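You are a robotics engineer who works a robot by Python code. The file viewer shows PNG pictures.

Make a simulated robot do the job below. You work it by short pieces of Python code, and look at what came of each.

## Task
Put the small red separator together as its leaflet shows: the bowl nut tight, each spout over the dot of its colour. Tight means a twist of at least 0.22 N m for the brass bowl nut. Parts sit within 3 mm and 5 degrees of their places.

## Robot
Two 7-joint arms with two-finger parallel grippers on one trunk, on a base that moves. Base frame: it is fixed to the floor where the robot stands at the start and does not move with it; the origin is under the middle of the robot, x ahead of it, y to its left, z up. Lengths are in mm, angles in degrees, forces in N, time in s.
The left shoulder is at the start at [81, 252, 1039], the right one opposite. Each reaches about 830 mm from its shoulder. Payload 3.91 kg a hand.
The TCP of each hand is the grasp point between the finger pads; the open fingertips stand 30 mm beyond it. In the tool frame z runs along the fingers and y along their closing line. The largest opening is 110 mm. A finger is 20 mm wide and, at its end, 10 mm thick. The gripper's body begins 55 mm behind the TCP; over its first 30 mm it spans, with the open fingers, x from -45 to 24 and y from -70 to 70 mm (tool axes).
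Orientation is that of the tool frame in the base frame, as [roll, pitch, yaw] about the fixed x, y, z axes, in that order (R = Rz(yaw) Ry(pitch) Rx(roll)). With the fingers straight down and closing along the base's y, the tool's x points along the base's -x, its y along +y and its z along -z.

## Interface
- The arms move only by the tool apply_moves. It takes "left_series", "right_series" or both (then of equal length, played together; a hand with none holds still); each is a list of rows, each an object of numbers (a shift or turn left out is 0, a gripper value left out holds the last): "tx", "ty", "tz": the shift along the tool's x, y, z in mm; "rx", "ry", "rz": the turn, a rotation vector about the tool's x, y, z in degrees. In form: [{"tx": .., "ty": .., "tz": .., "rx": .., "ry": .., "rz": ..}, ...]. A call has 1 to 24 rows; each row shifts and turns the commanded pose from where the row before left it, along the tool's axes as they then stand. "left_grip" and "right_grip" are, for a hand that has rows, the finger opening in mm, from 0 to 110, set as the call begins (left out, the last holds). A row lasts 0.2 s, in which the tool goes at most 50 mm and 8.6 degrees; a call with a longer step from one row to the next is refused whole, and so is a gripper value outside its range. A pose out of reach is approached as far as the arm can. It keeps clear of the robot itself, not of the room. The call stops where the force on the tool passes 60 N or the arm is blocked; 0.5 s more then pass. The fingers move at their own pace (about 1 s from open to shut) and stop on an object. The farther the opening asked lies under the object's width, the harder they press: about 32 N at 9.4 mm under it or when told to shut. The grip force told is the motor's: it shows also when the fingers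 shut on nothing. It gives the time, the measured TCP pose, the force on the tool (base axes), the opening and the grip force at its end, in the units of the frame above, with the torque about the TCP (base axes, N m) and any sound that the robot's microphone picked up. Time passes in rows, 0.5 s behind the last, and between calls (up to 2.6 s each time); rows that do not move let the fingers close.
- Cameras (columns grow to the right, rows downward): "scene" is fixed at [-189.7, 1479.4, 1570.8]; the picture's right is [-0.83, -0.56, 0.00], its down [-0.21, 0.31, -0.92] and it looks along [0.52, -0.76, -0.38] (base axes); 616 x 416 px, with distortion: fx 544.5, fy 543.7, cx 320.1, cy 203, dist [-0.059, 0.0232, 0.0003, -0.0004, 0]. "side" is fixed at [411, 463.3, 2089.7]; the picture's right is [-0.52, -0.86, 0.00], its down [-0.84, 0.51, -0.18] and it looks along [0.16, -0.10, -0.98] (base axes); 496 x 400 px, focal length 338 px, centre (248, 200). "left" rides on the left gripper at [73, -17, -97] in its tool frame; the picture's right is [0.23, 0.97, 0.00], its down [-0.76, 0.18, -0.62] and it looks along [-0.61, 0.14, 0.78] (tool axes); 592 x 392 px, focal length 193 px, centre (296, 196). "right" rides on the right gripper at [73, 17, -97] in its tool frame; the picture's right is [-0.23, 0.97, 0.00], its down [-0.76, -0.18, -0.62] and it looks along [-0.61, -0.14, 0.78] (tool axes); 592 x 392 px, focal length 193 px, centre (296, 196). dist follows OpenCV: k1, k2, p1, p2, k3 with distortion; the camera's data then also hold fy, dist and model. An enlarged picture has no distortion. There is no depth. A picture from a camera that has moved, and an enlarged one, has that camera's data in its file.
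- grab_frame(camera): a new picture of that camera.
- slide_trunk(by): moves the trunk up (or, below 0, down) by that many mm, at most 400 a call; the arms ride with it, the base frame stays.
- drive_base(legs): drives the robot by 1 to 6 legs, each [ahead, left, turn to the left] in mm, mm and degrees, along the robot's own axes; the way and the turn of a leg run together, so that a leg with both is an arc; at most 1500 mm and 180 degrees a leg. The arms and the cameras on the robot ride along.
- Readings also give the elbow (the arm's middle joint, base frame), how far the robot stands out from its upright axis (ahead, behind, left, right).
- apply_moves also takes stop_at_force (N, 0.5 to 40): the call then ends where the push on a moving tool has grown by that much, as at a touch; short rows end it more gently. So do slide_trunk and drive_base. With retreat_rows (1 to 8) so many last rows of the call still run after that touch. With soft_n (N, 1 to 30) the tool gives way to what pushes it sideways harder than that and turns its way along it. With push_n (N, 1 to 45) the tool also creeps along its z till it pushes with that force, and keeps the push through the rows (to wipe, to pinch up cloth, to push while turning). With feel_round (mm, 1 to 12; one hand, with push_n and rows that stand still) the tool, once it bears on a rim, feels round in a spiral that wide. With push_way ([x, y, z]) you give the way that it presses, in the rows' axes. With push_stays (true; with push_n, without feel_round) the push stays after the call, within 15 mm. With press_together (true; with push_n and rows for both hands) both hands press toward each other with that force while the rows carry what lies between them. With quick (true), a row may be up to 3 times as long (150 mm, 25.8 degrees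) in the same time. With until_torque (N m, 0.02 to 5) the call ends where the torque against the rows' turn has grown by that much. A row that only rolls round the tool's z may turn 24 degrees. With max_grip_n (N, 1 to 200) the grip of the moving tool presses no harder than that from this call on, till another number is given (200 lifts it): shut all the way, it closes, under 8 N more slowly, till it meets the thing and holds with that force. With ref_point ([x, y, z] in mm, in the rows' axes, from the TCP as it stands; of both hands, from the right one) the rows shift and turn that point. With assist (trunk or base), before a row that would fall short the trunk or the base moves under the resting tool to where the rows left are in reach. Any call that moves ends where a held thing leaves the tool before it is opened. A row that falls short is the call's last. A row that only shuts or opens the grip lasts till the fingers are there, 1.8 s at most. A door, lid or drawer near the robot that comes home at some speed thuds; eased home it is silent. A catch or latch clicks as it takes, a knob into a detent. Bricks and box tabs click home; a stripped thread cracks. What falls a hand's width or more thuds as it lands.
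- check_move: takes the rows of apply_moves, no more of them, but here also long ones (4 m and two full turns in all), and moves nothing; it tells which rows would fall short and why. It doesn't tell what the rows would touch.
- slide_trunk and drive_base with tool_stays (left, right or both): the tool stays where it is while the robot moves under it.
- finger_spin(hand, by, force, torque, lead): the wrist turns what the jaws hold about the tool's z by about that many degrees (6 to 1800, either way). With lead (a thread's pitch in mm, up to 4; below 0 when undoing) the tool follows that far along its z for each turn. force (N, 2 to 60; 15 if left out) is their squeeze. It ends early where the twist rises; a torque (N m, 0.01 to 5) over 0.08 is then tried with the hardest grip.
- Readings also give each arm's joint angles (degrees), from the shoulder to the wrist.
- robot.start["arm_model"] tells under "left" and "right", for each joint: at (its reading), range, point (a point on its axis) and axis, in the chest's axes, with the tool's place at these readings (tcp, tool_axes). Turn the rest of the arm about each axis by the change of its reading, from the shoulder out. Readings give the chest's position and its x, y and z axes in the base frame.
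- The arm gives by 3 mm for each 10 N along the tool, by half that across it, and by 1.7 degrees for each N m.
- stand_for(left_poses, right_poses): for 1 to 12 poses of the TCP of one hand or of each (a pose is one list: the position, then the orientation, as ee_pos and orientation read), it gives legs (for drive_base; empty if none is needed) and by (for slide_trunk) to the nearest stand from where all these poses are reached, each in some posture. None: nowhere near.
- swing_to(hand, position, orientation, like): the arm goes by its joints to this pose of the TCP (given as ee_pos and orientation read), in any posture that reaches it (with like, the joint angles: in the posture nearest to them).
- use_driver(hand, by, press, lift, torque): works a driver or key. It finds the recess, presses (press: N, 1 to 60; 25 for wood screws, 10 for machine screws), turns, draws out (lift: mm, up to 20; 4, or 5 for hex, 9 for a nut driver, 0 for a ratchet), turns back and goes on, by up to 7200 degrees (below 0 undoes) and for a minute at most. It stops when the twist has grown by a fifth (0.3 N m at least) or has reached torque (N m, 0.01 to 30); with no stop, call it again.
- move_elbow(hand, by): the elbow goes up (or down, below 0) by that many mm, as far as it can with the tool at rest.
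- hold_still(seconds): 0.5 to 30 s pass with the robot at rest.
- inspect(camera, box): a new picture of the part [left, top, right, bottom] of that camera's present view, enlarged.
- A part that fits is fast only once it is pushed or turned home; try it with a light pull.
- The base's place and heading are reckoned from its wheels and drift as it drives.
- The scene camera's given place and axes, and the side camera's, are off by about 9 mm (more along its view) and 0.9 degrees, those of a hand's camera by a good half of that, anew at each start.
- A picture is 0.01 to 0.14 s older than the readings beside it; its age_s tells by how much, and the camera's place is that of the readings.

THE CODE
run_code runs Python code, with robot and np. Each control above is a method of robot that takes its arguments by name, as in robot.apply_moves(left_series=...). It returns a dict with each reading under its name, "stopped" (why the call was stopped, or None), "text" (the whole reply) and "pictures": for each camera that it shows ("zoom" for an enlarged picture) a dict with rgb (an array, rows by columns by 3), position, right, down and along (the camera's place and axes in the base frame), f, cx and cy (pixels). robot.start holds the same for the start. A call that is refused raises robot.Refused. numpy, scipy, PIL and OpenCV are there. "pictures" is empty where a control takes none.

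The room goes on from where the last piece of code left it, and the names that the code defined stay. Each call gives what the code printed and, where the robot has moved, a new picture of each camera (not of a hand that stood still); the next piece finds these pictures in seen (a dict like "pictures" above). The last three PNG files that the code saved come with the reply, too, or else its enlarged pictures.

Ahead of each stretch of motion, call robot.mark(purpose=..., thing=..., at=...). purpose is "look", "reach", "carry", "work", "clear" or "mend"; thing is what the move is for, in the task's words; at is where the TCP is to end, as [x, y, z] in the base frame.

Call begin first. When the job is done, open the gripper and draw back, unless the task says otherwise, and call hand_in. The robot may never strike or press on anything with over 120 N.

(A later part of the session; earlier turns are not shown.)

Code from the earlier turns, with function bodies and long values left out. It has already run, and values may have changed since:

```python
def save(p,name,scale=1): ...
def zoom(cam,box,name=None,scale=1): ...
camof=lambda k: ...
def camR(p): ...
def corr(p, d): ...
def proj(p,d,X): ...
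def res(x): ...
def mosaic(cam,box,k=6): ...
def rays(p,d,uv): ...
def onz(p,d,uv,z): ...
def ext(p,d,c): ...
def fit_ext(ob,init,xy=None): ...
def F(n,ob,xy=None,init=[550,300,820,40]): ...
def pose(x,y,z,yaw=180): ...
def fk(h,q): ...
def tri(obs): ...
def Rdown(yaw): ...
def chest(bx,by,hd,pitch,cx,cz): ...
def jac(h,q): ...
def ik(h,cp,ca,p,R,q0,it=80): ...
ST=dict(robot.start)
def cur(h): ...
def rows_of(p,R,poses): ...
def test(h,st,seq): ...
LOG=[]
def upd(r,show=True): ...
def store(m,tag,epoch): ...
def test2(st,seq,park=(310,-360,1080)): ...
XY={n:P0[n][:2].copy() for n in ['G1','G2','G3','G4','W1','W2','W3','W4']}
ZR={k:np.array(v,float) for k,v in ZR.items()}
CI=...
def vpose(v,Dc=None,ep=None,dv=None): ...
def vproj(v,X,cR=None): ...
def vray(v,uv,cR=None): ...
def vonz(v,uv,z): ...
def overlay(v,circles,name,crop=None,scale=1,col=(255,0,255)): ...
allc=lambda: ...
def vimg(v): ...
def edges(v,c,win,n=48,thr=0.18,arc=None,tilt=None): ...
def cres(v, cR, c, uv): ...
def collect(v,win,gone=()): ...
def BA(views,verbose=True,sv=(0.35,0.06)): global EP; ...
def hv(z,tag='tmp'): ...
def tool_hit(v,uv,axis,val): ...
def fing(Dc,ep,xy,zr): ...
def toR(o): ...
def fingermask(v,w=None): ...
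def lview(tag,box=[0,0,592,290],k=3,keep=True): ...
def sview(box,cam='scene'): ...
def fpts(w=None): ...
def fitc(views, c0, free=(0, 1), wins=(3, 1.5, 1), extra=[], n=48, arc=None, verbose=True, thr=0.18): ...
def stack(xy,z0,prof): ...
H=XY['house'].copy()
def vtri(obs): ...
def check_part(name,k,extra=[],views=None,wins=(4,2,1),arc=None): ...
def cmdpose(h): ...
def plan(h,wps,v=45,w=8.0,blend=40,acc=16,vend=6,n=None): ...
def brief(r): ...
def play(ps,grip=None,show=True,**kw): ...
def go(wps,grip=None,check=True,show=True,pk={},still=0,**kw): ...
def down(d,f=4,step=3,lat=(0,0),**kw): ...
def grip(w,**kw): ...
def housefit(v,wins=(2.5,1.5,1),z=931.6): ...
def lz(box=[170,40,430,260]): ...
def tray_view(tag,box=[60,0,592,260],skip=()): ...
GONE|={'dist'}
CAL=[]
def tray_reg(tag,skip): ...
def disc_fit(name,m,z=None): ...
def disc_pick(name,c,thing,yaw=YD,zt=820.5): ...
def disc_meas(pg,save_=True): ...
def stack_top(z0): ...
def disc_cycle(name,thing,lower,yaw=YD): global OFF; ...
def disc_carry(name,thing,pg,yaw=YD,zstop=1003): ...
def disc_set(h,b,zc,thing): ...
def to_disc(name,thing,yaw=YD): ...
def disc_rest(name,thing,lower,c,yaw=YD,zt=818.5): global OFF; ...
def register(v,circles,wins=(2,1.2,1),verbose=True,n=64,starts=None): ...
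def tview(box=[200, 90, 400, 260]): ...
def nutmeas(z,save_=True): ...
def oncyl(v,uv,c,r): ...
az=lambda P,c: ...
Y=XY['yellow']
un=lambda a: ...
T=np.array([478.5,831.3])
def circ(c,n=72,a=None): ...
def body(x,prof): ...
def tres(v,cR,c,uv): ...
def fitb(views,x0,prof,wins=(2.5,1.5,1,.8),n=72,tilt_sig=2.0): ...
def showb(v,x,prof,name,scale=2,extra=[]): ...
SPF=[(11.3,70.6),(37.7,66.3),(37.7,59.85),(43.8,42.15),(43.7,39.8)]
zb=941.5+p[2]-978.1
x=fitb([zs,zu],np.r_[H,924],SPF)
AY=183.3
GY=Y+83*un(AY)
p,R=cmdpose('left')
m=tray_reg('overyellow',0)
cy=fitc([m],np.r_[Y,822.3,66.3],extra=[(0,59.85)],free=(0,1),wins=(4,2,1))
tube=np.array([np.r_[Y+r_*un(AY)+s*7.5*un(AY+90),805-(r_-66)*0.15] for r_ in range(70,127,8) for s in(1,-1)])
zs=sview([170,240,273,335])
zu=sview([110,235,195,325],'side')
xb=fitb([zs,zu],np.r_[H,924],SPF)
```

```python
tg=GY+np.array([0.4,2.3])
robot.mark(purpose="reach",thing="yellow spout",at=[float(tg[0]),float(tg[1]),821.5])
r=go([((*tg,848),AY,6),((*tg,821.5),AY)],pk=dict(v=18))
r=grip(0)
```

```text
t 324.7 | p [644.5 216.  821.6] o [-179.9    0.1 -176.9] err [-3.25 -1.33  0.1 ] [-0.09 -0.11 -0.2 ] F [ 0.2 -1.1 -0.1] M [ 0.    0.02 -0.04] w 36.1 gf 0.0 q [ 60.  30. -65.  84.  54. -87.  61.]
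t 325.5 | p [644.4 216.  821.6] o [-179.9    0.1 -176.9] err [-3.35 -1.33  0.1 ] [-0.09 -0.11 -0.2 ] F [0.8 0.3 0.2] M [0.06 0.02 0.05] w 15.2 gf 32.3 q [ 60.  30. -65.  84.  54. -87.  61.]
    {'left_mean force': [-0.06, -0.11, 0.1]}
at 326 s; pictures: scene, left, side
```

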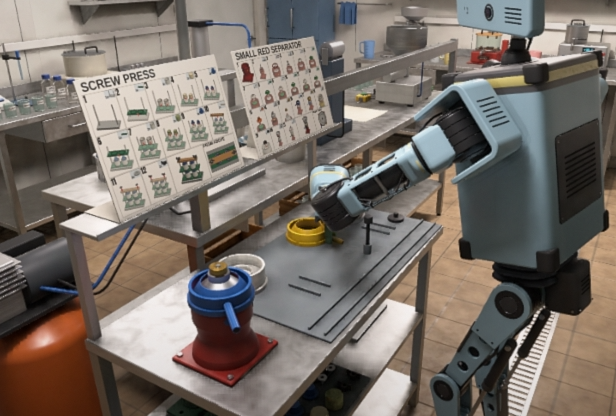

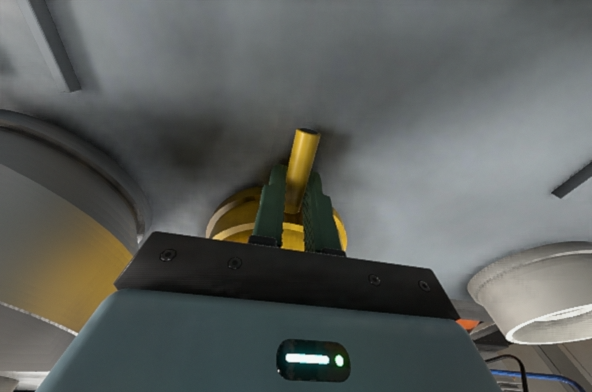

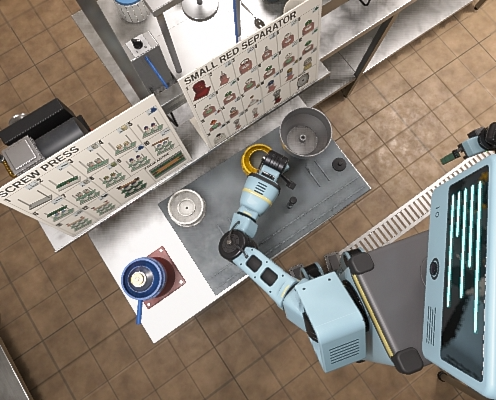

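```python
TY=H+84.0*un(222.5)+np.array([0,0.0])
print(TY)
robot.mark(purpose="carry",thing="yellow spout",at=[float(TY[0]),float(TY[1]),992.0])
p0=cmdpose('left')[0]
r=go([((p0[0],p0[1],925),AY,35),((560,430,1068),200,80),((TY[0],TY[1],1068),222.7,25),((TY[0],TY[1],1009),222.7)])
zs=sview([165,225,278,330]); zu=sview([100,230,200,330],'side')
save(zs['rgb'],'zs.png'); save(zu['rgb'],'zu.png')
```

```text
[484.91 729.13]
t 329.7 | p [ 483.5  728.9 1008.1] o [-180.    -0.1 -137.2] err [-1.41 -0.23 -0.9 ] [-0.07  0.07  0.1 ] F [-0.6 -0.3 -1.1] M [-0.06  0.05  0.04] w 15.2 gf 31.8 q [ 59. 113. -72. 101. 103. -66.  42.]
at 330 s; pictures: scene, left, side, zs.png, zu.png
```

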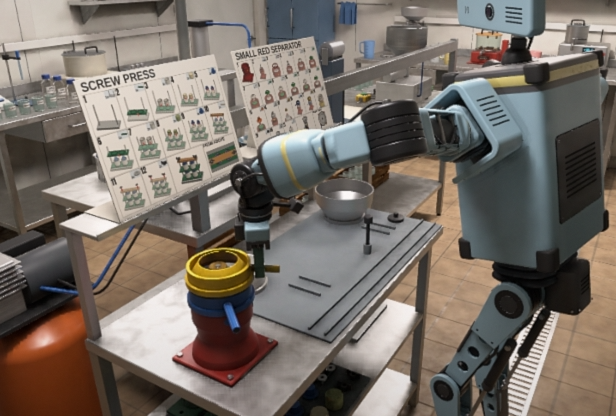

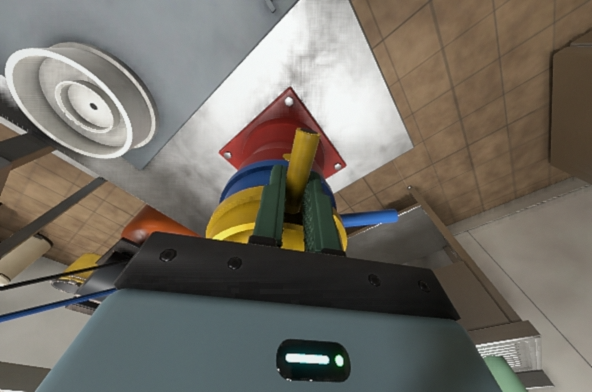

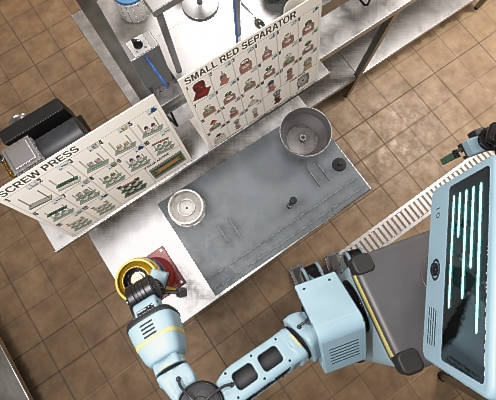

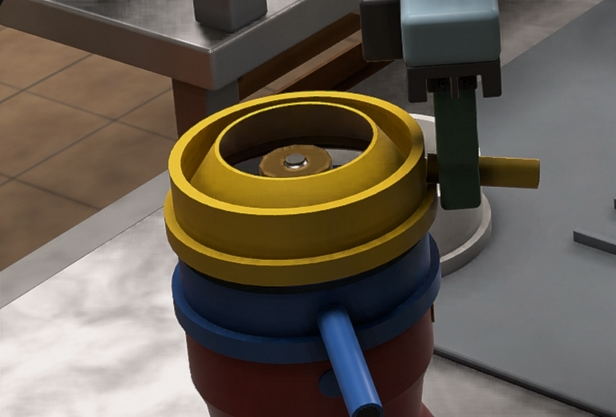

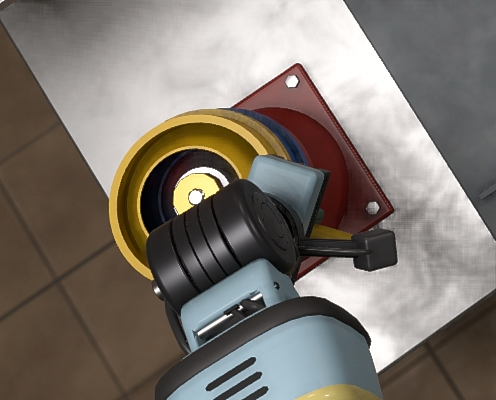

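```python
xy_=fitb([zs,zu],np.r_[H,971.1],SPF)
xb_=fitb([zs,zu],np.r_[H,923.9],SPF[:1])
showb(zs,xy_,SPF,'zs.png'); showb(zu,xy_,SPF,'zu.png')
```

```text
body off [-2.71  0.16] z 971.4 tilt [-0.14  0.2 ] n 584 inl 0.77 med 0.21
body off [ 0.35 -0.34] z 922.1 tilt [1.05 0.4 ] n 93 inl 0.57 med 0.52
at 330 s; pictures: zs.png, zu.png
```

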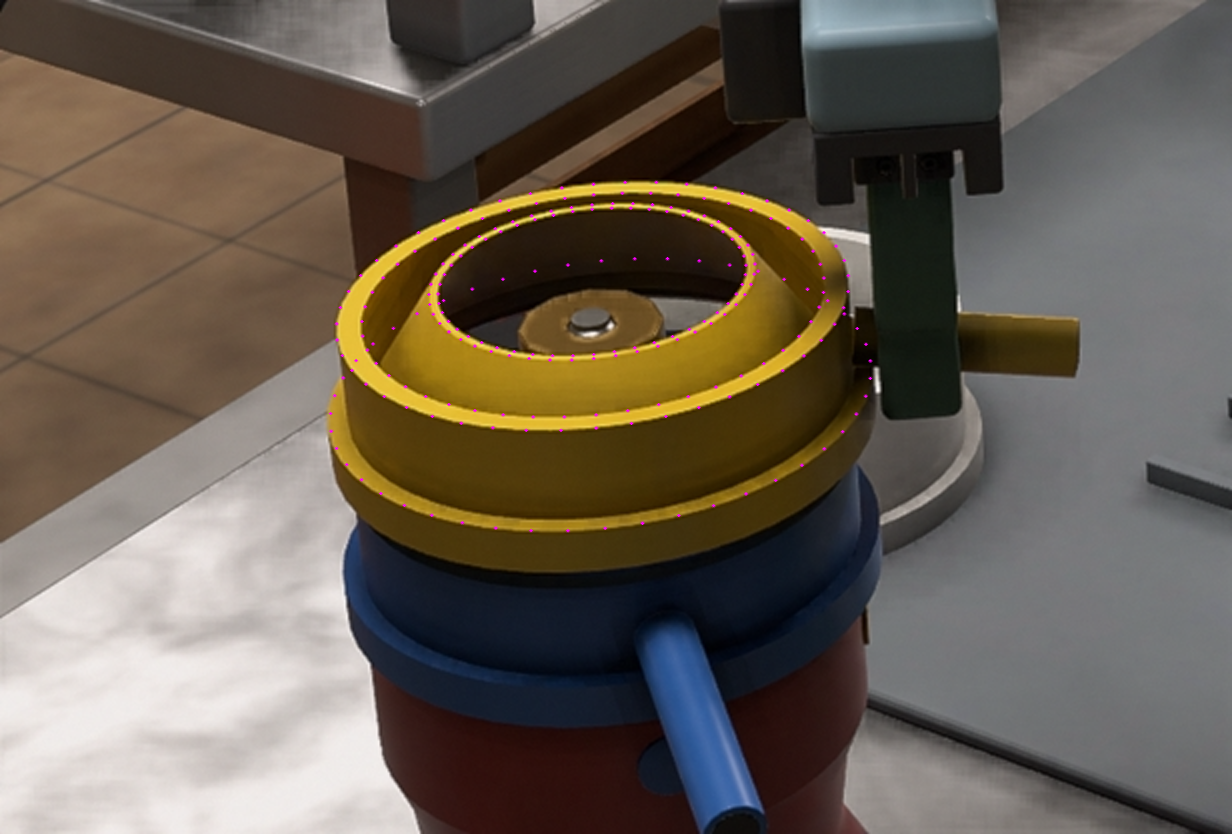

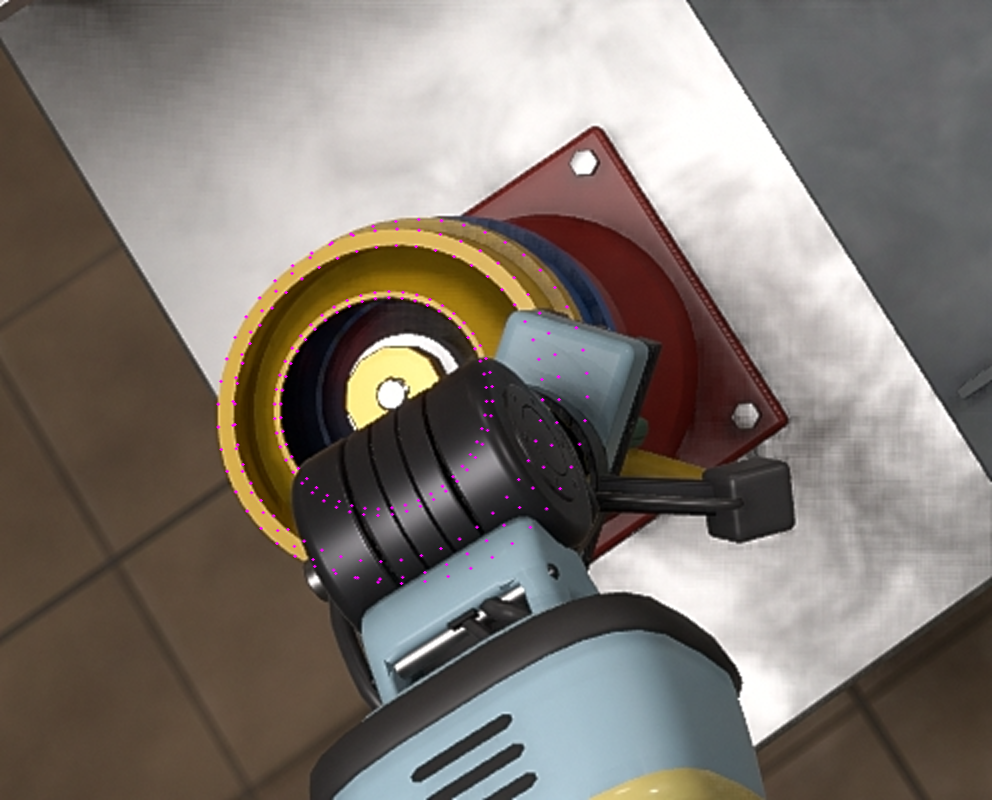

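```python
r=down(22,f=3,step=2,lat=(2.1,-0.5))
print(r['stopped'])
zs=sview([165,225,278,330]); zu=sview([100,230,200,330],'side')
pz=cur('left')[0][2]
xy_=fitb([zs,zu],np.r_[H+[-0.6,-0.4],pz-36.8],SPF)
showb(zs,xy_,SPF,'zs.png')
```

```text
t 332.5 | p [486.4 727.7 990.9] o [-179.8    0.1 -137.3] err [-0.61 -0.93 -0.  ] [-0.08 -0.21 -0.  ] F [-0.2  0.4  0.8] M [-0.02  0.   -0.01] w 15.2 gf 32.2 q [ 58. 112. -73. 100. 102. -63.  42.]
    {'stopped in row 11 (left hand)': "the force on the tool changed by as much as was asked; the commanded pose now lies on the row's line, as far along as the tool got"}
stopped in row 11 (left hand): the force on the tool changed by as much as was asked; the commanded pose now lies on the row's line, as far along as the tool got
body off [ 0.81 -0.89] z 954.0 tilt [-0.03 -0.07] n 586 inl 0.75 med 0.24
at 332 s; pictures: scene, left, side, zs.png
```

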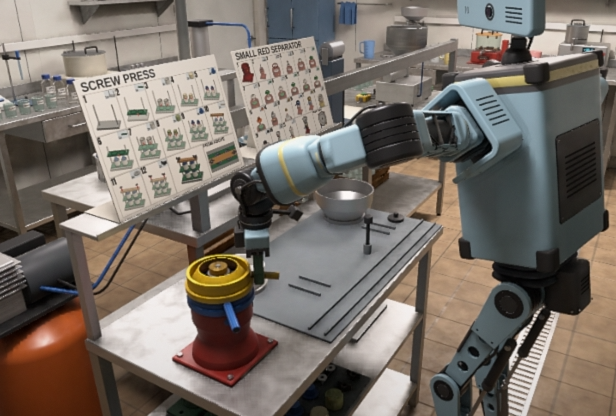

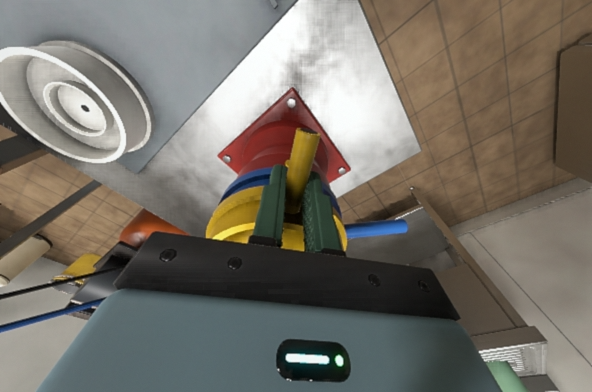

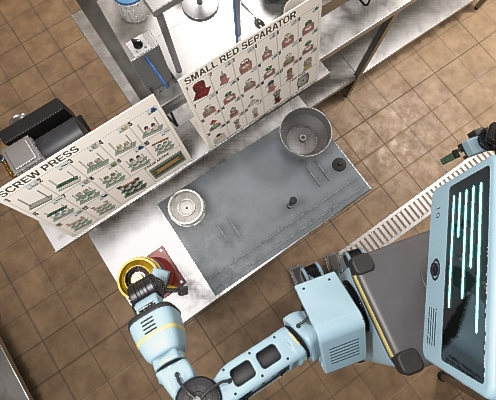

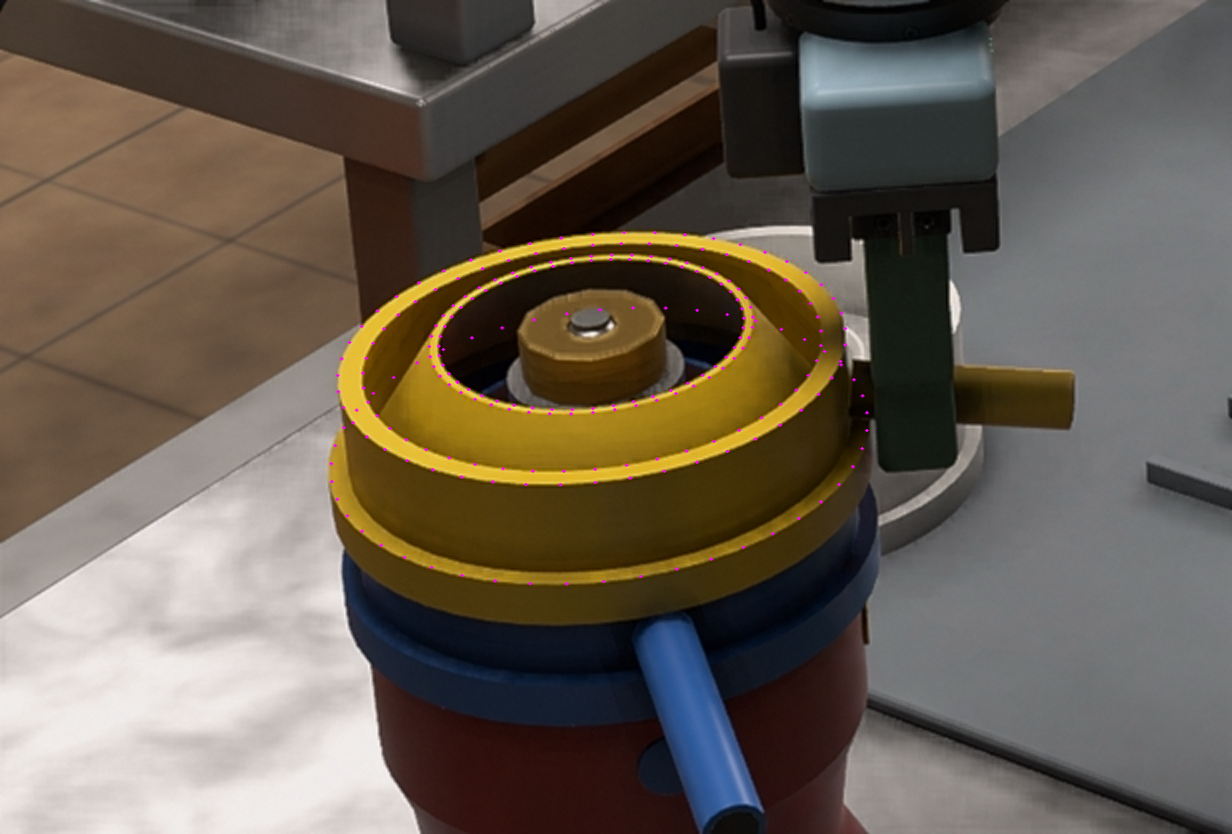

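```python
robot.mark(purpose="clear",thing="yellow spout",at=[486.0,728.0,1045.0])
r=grip(34)
CH=np.array(XY['cham']); BC=235.; GC=CH+63.1*un(BC); print(GC)
robot.mark(purpose="reach",thing="white float chamber",at=[float(GC[0]),float(GC[1]),851.5])
p0=cmdpose('left')[0]
r=go([((p0[0],p0[1],1062),222.7,25),((600,590,1010),180,60),((GC[0]+1,GC[1]+1,945),BC-90,25),((GC[0]+1,GC[1]+1,897),BC-90)],grip=None)
m=lz([130,40,470,260]); save(m['rgb'],'m.png')
zs=sview([165,225,278,330]); zu=sview([100,230,200,330],'side')
xy_=fitb([zs,zu],np.r_[H,954],SPF); showb(zu,xy_,SPF,'zu.png')
```

```text
t 333.0 | p [486.4 727.6 990.9] o [-179.8    0.1 -137.3] err [-0.61 -1.03 -0.  ] [-0.08 -0.21 -0.  ] F [-0.4  0.5 -0.2] M [-0.02  0.03  0.01] w 33.8 gf 0.0 q [ 58. 112. -73. 100. 102. -63.  42.]
    {'left_mean force': [-0.37, -0.05, 0.34]}
[675.09 503.57]
t 336.4 | p [675.7 504.9 896.4] o [-179.9    0.   144.6] err [-0.39  0.33 -0.6 ] [-0.08  0.06 -0.4 ] F [ 0.2 -0.1  0.4] M [-0.03  0.03 -0.02] w 33.8 gf 0.1 q [ 60.  64. -57.  86.  73. -82.  -6.]
body off [ 0.78 -0.91] z 954.0 tilt [-0.03 -0.05] n 643 inl 0.85 med 0.17
at 336 s; pictures: scene, left, side, m.png, zu.png
```

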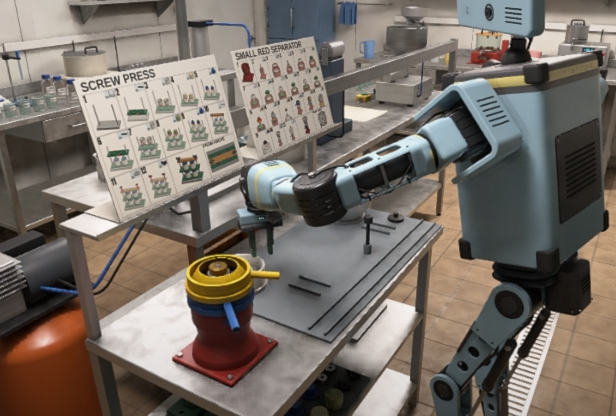

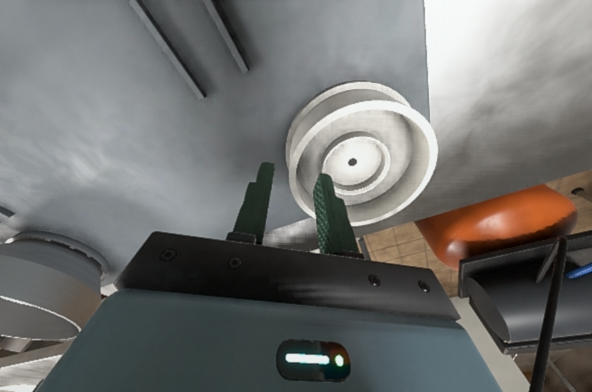

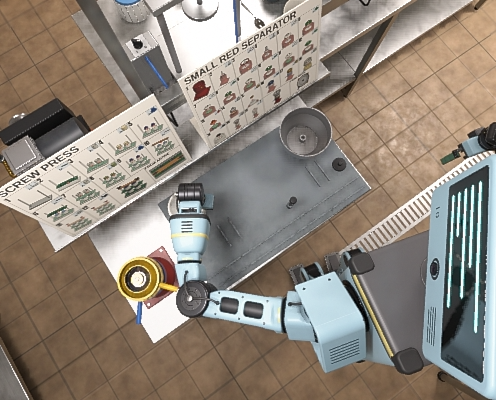

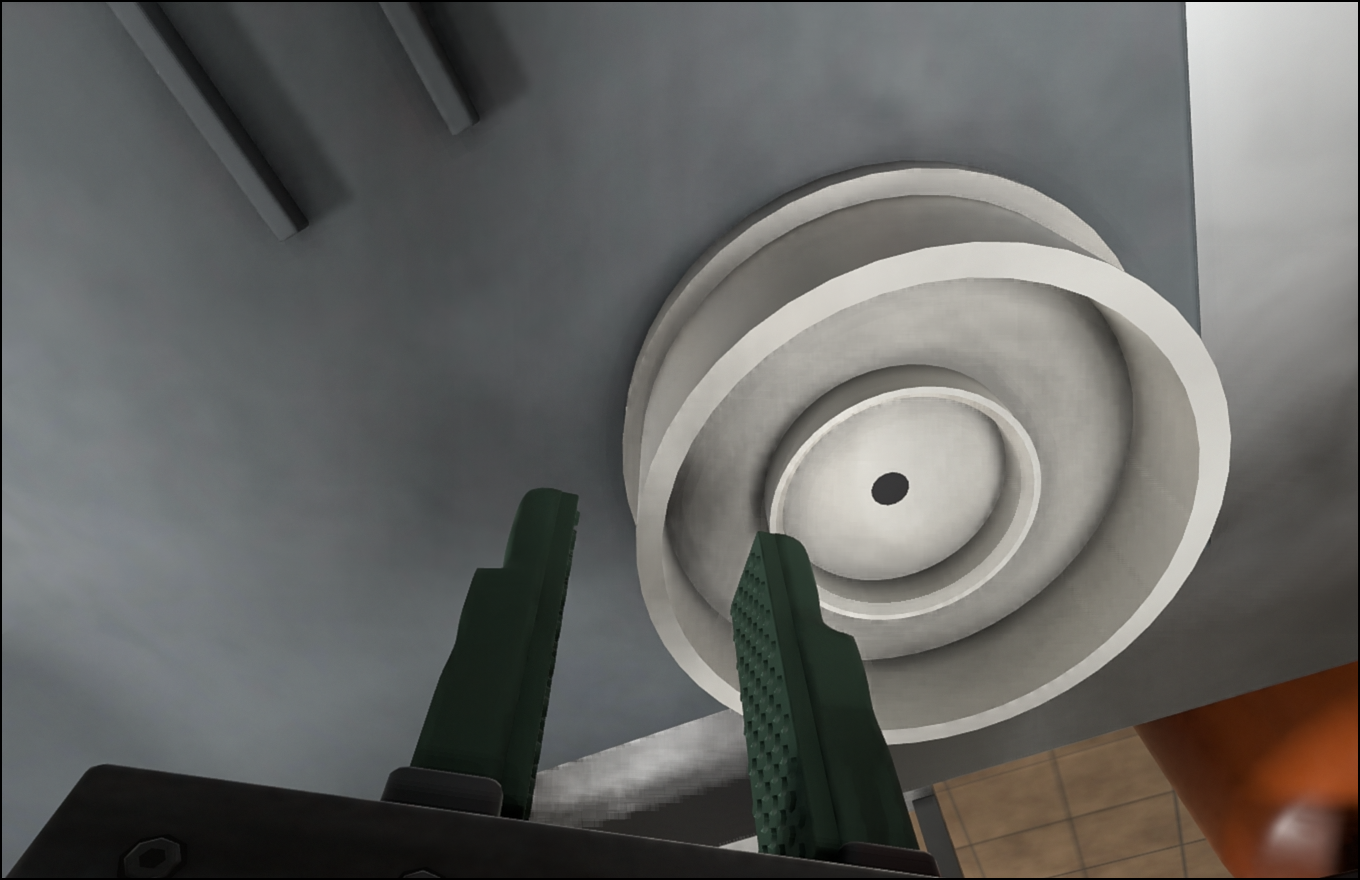

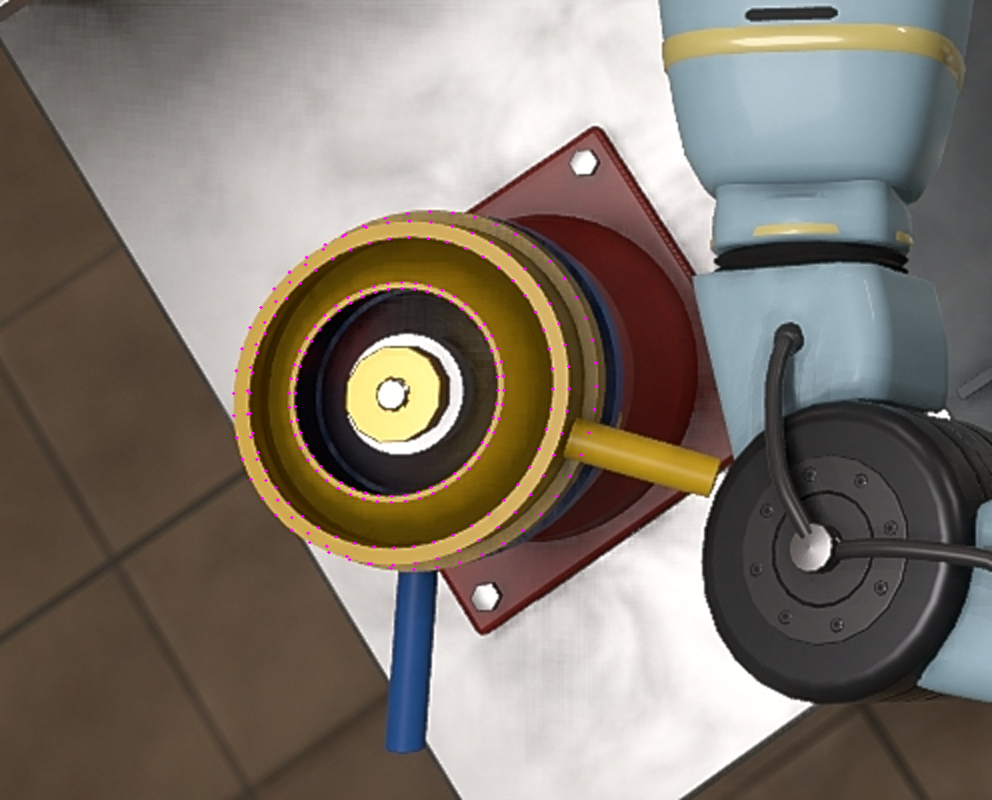

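```python
print({k:v for k,v in ST.items() if 'elbow' in k})
c=fitc([m],[CH[0],CH[1],842.3,66.3],(0,1),extra=[(0,59.9),(-17.7,33.4),(-17.7,29.7),(-29.8,4.5)],wins=(5,3,1.5,1))
p,R=cur('left'); tr=c[:2]+2*R[:2,0]-1.25*R[:2,1]; print(tr,tr-CH, 'rel tool', (np.r_[tr,0]-np.r_[p[:2],0])@R)
overlay(m,[c,np.r_[c[:3],59.9],np.r_[c[:2],c[2]-17.7,33.4],np.r_[c[:2],c[2]-29.8,4.5],np.r_[c[:2],c[2]-29.8,59.9],np.r_[c[:2],c[2]-46.4,70.6]],'m.png')
print([ (round(l.get('time',0),1), l.get('left_elbow')) for l in LOG[-6:]])
```

```text
{'left_elbow': [397.0, 627.1, 1138.9], 'right_elbow': [90.3, -455.5, 1249.9]}
circle [711.91 554.73 842.3   66.3 ] n 186 inl 0.32 med 1.63
[709.56 554.87] [-1.73 -0.4 ] rel tool [ 1.35 60.34 -0.11]
[(0, [461.5, 467.0, 1047.0]), (0, [461.5, 467.0, 1047.0]), (0, [204.3, 694.7, 1323.1]), (0, [209.9, 695.6, 1314.9]), (0, [209.9, 695.6, 1314.9]), (0, [397.0, 627.1, 1138.9])]
at 336 s; pictures: m.png
```

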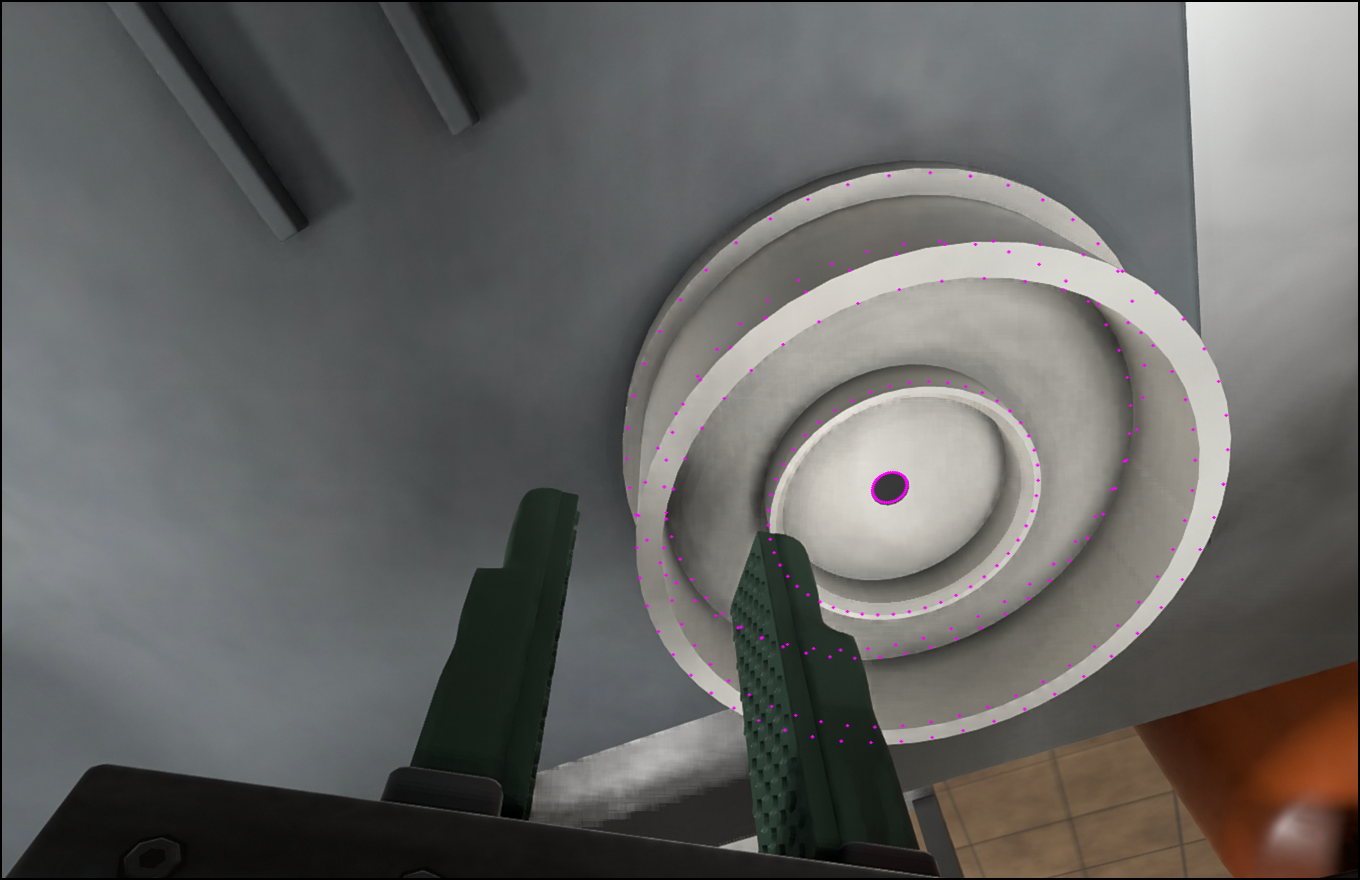

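```python
p0=cmdpose('left')[0]
tg=p0[:2]+2.0*un(235)+0.7*un(145); print(tg)
r=go([((*tg,878),BC-90,6),((*tg,851.5),BC-90)],grip=24,pk=dict(v=14))
r=grip(0)
m=lz([130,40,500,300]); save(m['rgb'],'m.png')
```

```text
[674.37 503.34]
t 337.6 | p [672.4 500.8 852.5] o [-179.8    0.   144.6] err [-1.97 -2.54  1.  ] [-0.16  0.12 -0.4 ] F [ 0.2 -0.1 -0.5] M [ 0.   -0.01  0.01] w 23.9 gf 0.0 q [ 56.  62. -58.  82.  71. -77.  -7.]
t 338.3 | p [672.3 501.3 852.6] o [-179.9   -0.1  144.8] err [-2.07 -2.04  1.1 ] [-0.02  0.14 -0.2 ] F [-0.7  1.7  0.1] M [ 0.02 -0.09  0.12] w 5.5 gf 32.1 q [ 56.  62. -58.  82.  71. -77.  -7.]
    {'left_mean force': [0.03, 0.24, -0.01]}
at 338 s; pictures: scene, left, side, m.png
```

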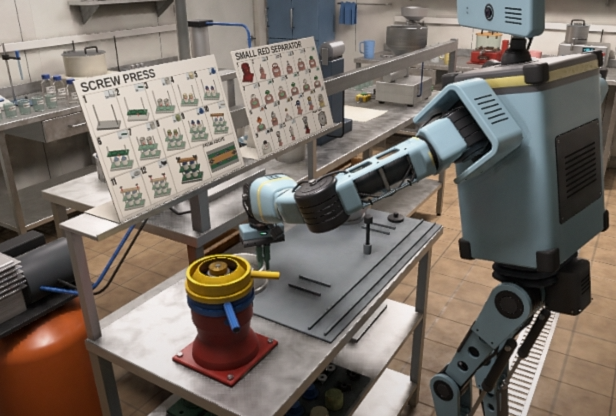

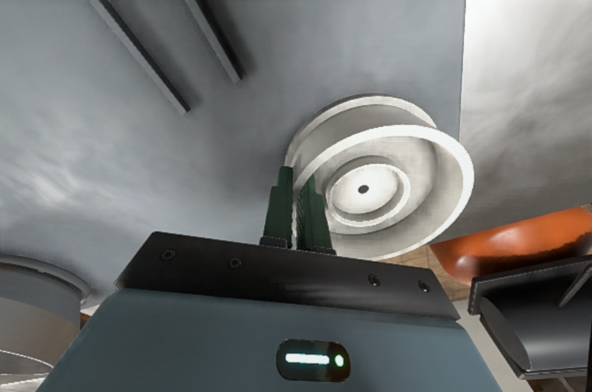

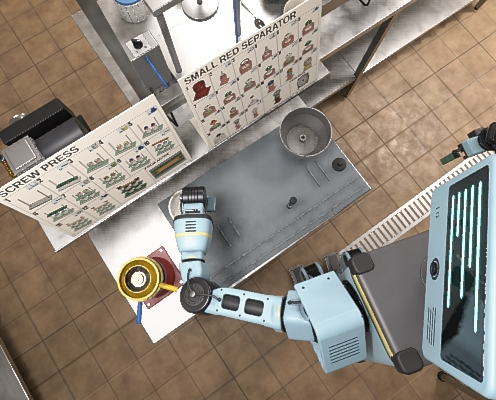

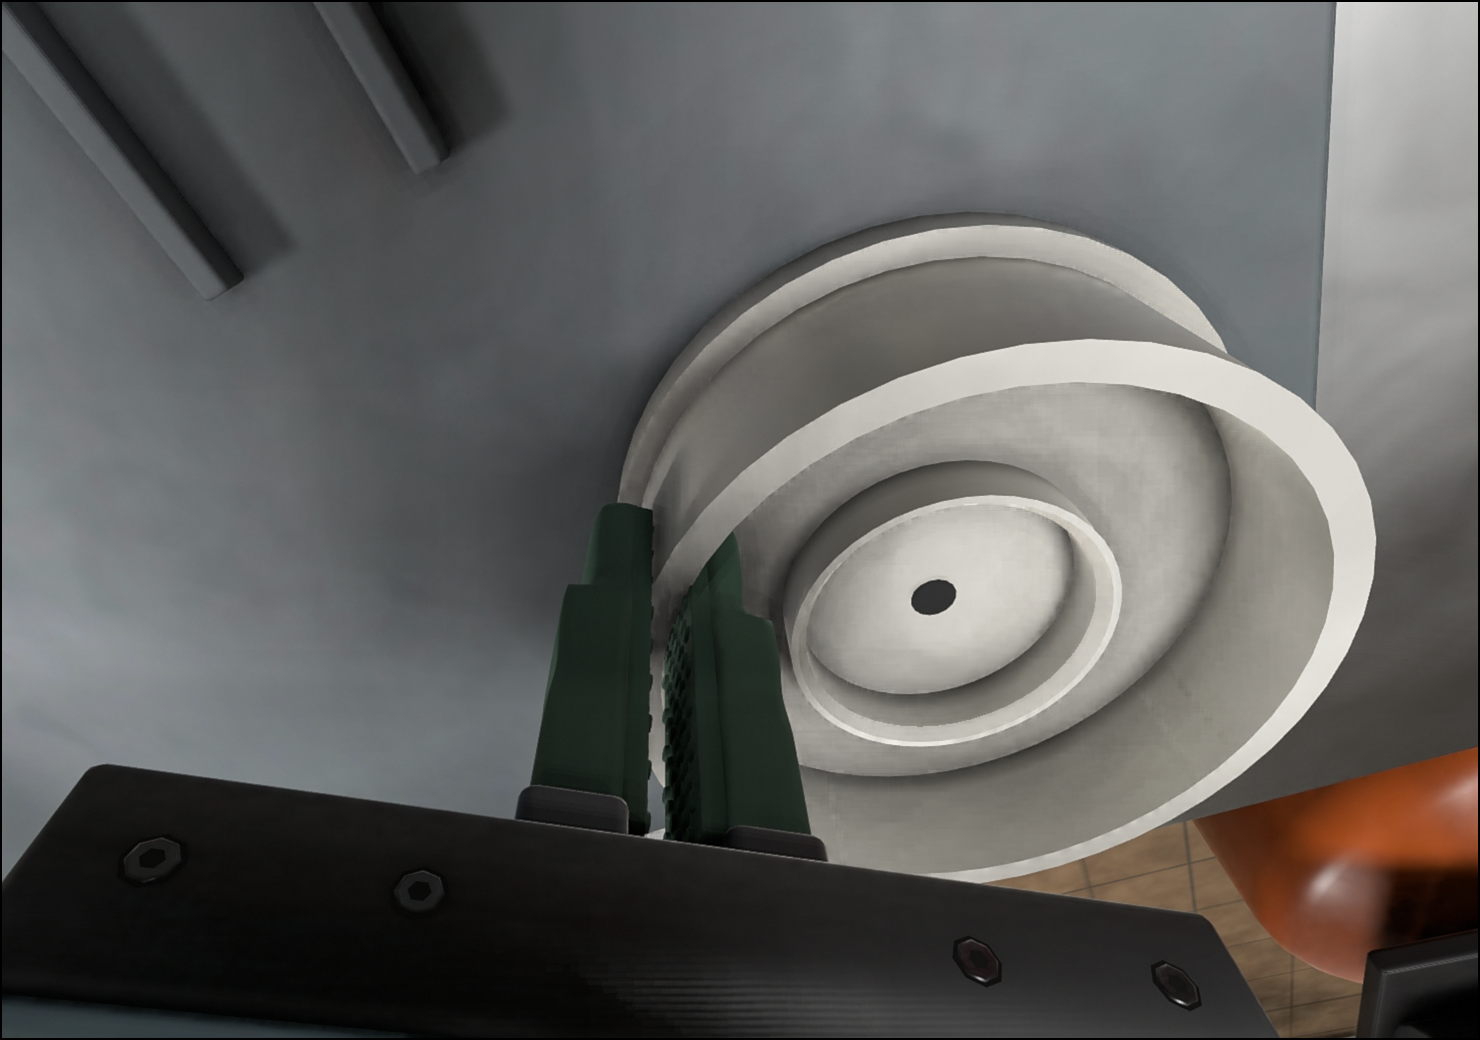

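```python
TC=H+63.1*un(235)+np.array([0.5,-1.5]); print(TC)
robot.mark(purpose="carry",thing="white float chamber",at=[float(TC[0]),float(TC[1]),1052.0])
p0=cmdpose('left')[0]
r=go([((p0[0],p0[1],905),145,30),((570,550,1100),145,60),((TC[0],TC[1],1100),145,18),((TC[0],TC[1],1071),145)])
zs=sview([160,200,280,305]); zu=sview([90,230,190,330],'side')
CPF=[(11.3,70.6),(57.7,66.3),(57.7,59.9),(0,70.6)]
xc_=fitb([zs,zu],np.r_[H,cur('left')[0][2]-68],CPF,wins=(4,2.5,1.5,1,.8))
showb(zs,xc_,CPF,'zs.png'); showb(zu,xc_,CPF,'zu.png')
```

```text
[511.15 732.7 ]
t 341.4 | p [ 509.4  731.7 1072.7] o [-179.8   -0.2  145.1] err [-1.75 -1.    1.7 ] [-0.05  0.28  0.1 ] F [ 0.7  0.2 -1. ] M [-0.07  0.04  0.01] w 5.4 gf 31.5 q [ 65. 111. -63.  96. 102. -81. -36.]
body off [ 1.54 -3.17] z 1005.0 tilt [-0.29  0.33] n 404 inl 0.61 med 0.41
at 341 s; pictures: scene, left, side, zs.png, zu.png
```

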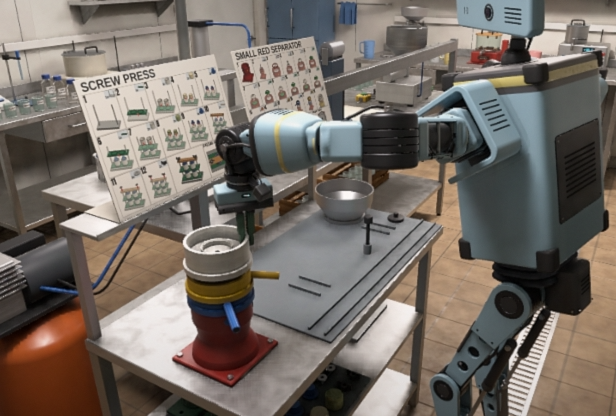

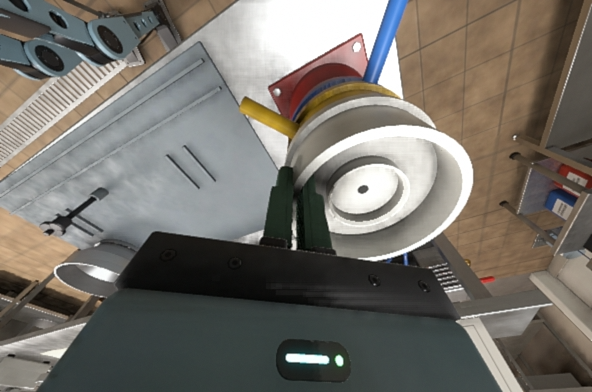

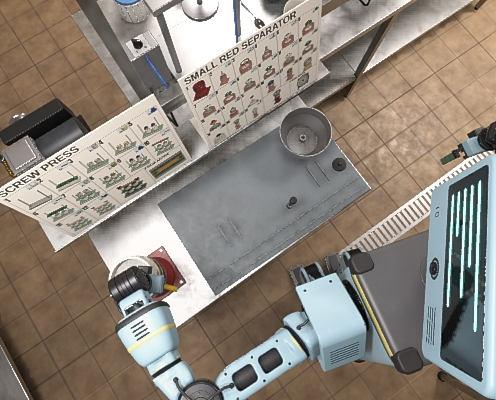

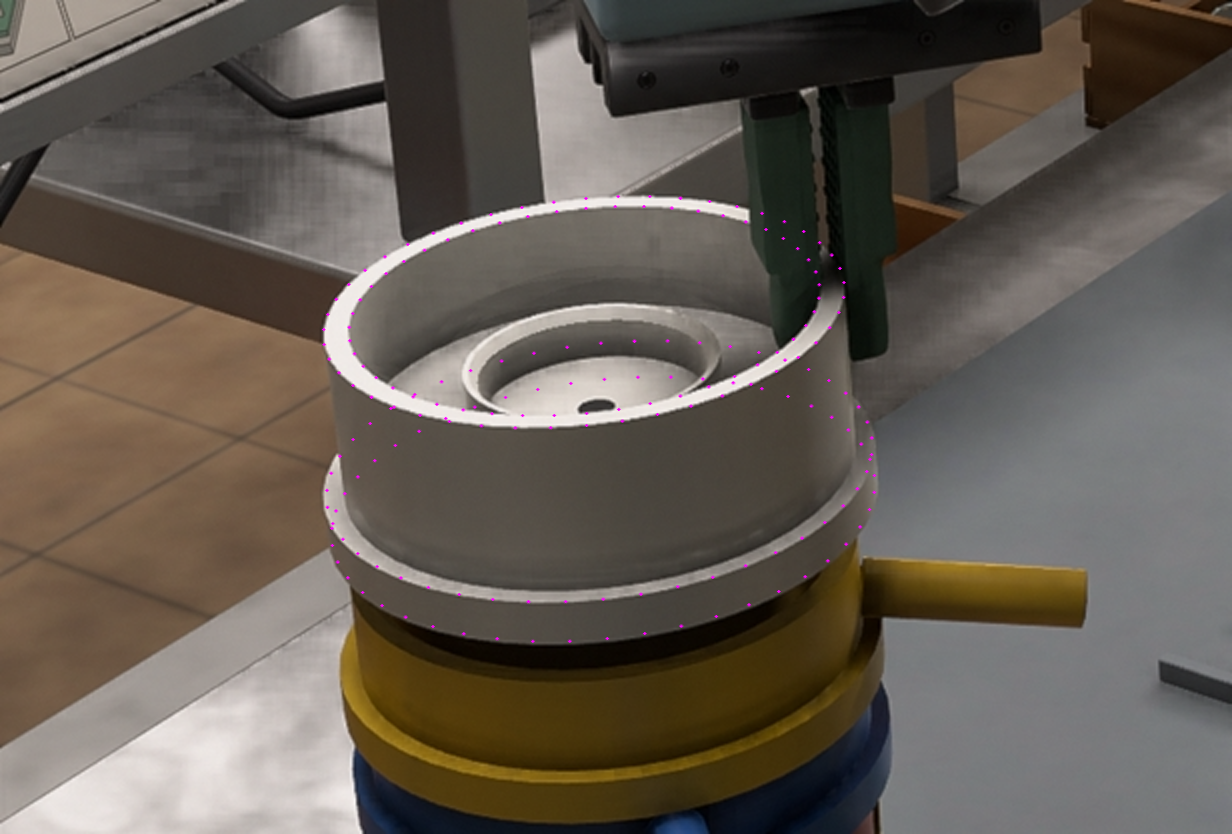

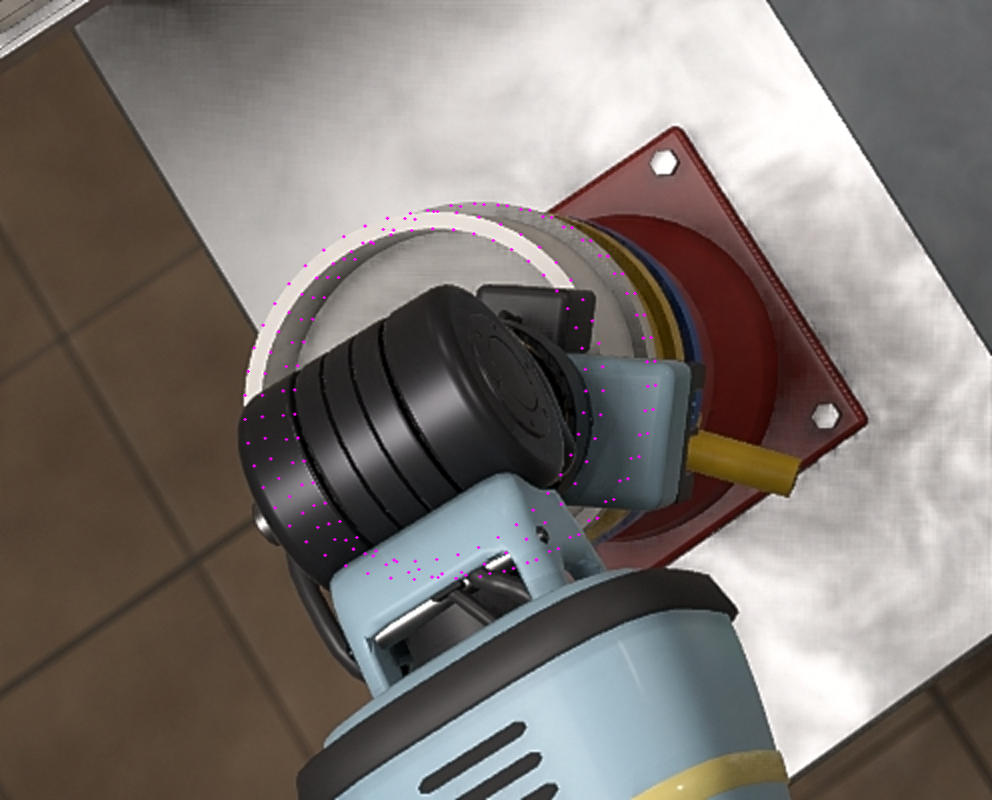

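```python
r=down(24,f=3,step=2,lat=(-1.3,2.5))
print(r['stopped'])
zs=sview([160,200,280,305]); zu=sview([90,230,190,330],'side')
xc_=fitb([zs,zu],np.r_[H,cur('left')[0][2]-67.7],CPF,wins=(4,2.5,1.5,1,.8))
showb(zs,xc_,CPF,'zs.png')
```

```text
t 344.3 | p [ 509.9  734.5 1051.6] o [-179.9   -0.2  145.1] err [ 0.05 -0.7  -0.  ] [0.03 0.22 0.1 ] F [ 0.2  0.4 -1.8] M [-0.09  0.01 -0.01] w 5.4 gf 31.7 q [ 64. 110. -66.  96. 101. -77. -36.]
    {'stopped in row 12 (left hand)': "the force on the tool changed by as much as was asked; the commanded pose now lies on the row's line, as far along as the tool got"}
stopped in row 12 (left hand): the force on the tool changed by as much as was asked; the commanded pose now lies on the row's line, as far along as the tool got
body off [ 1.02 -0.18] z 984.3 tilt [-0.18  0.12] n 403 inl 0.60 med 0.43
at 344 s; pictures: scene, left, side, zs.png
```

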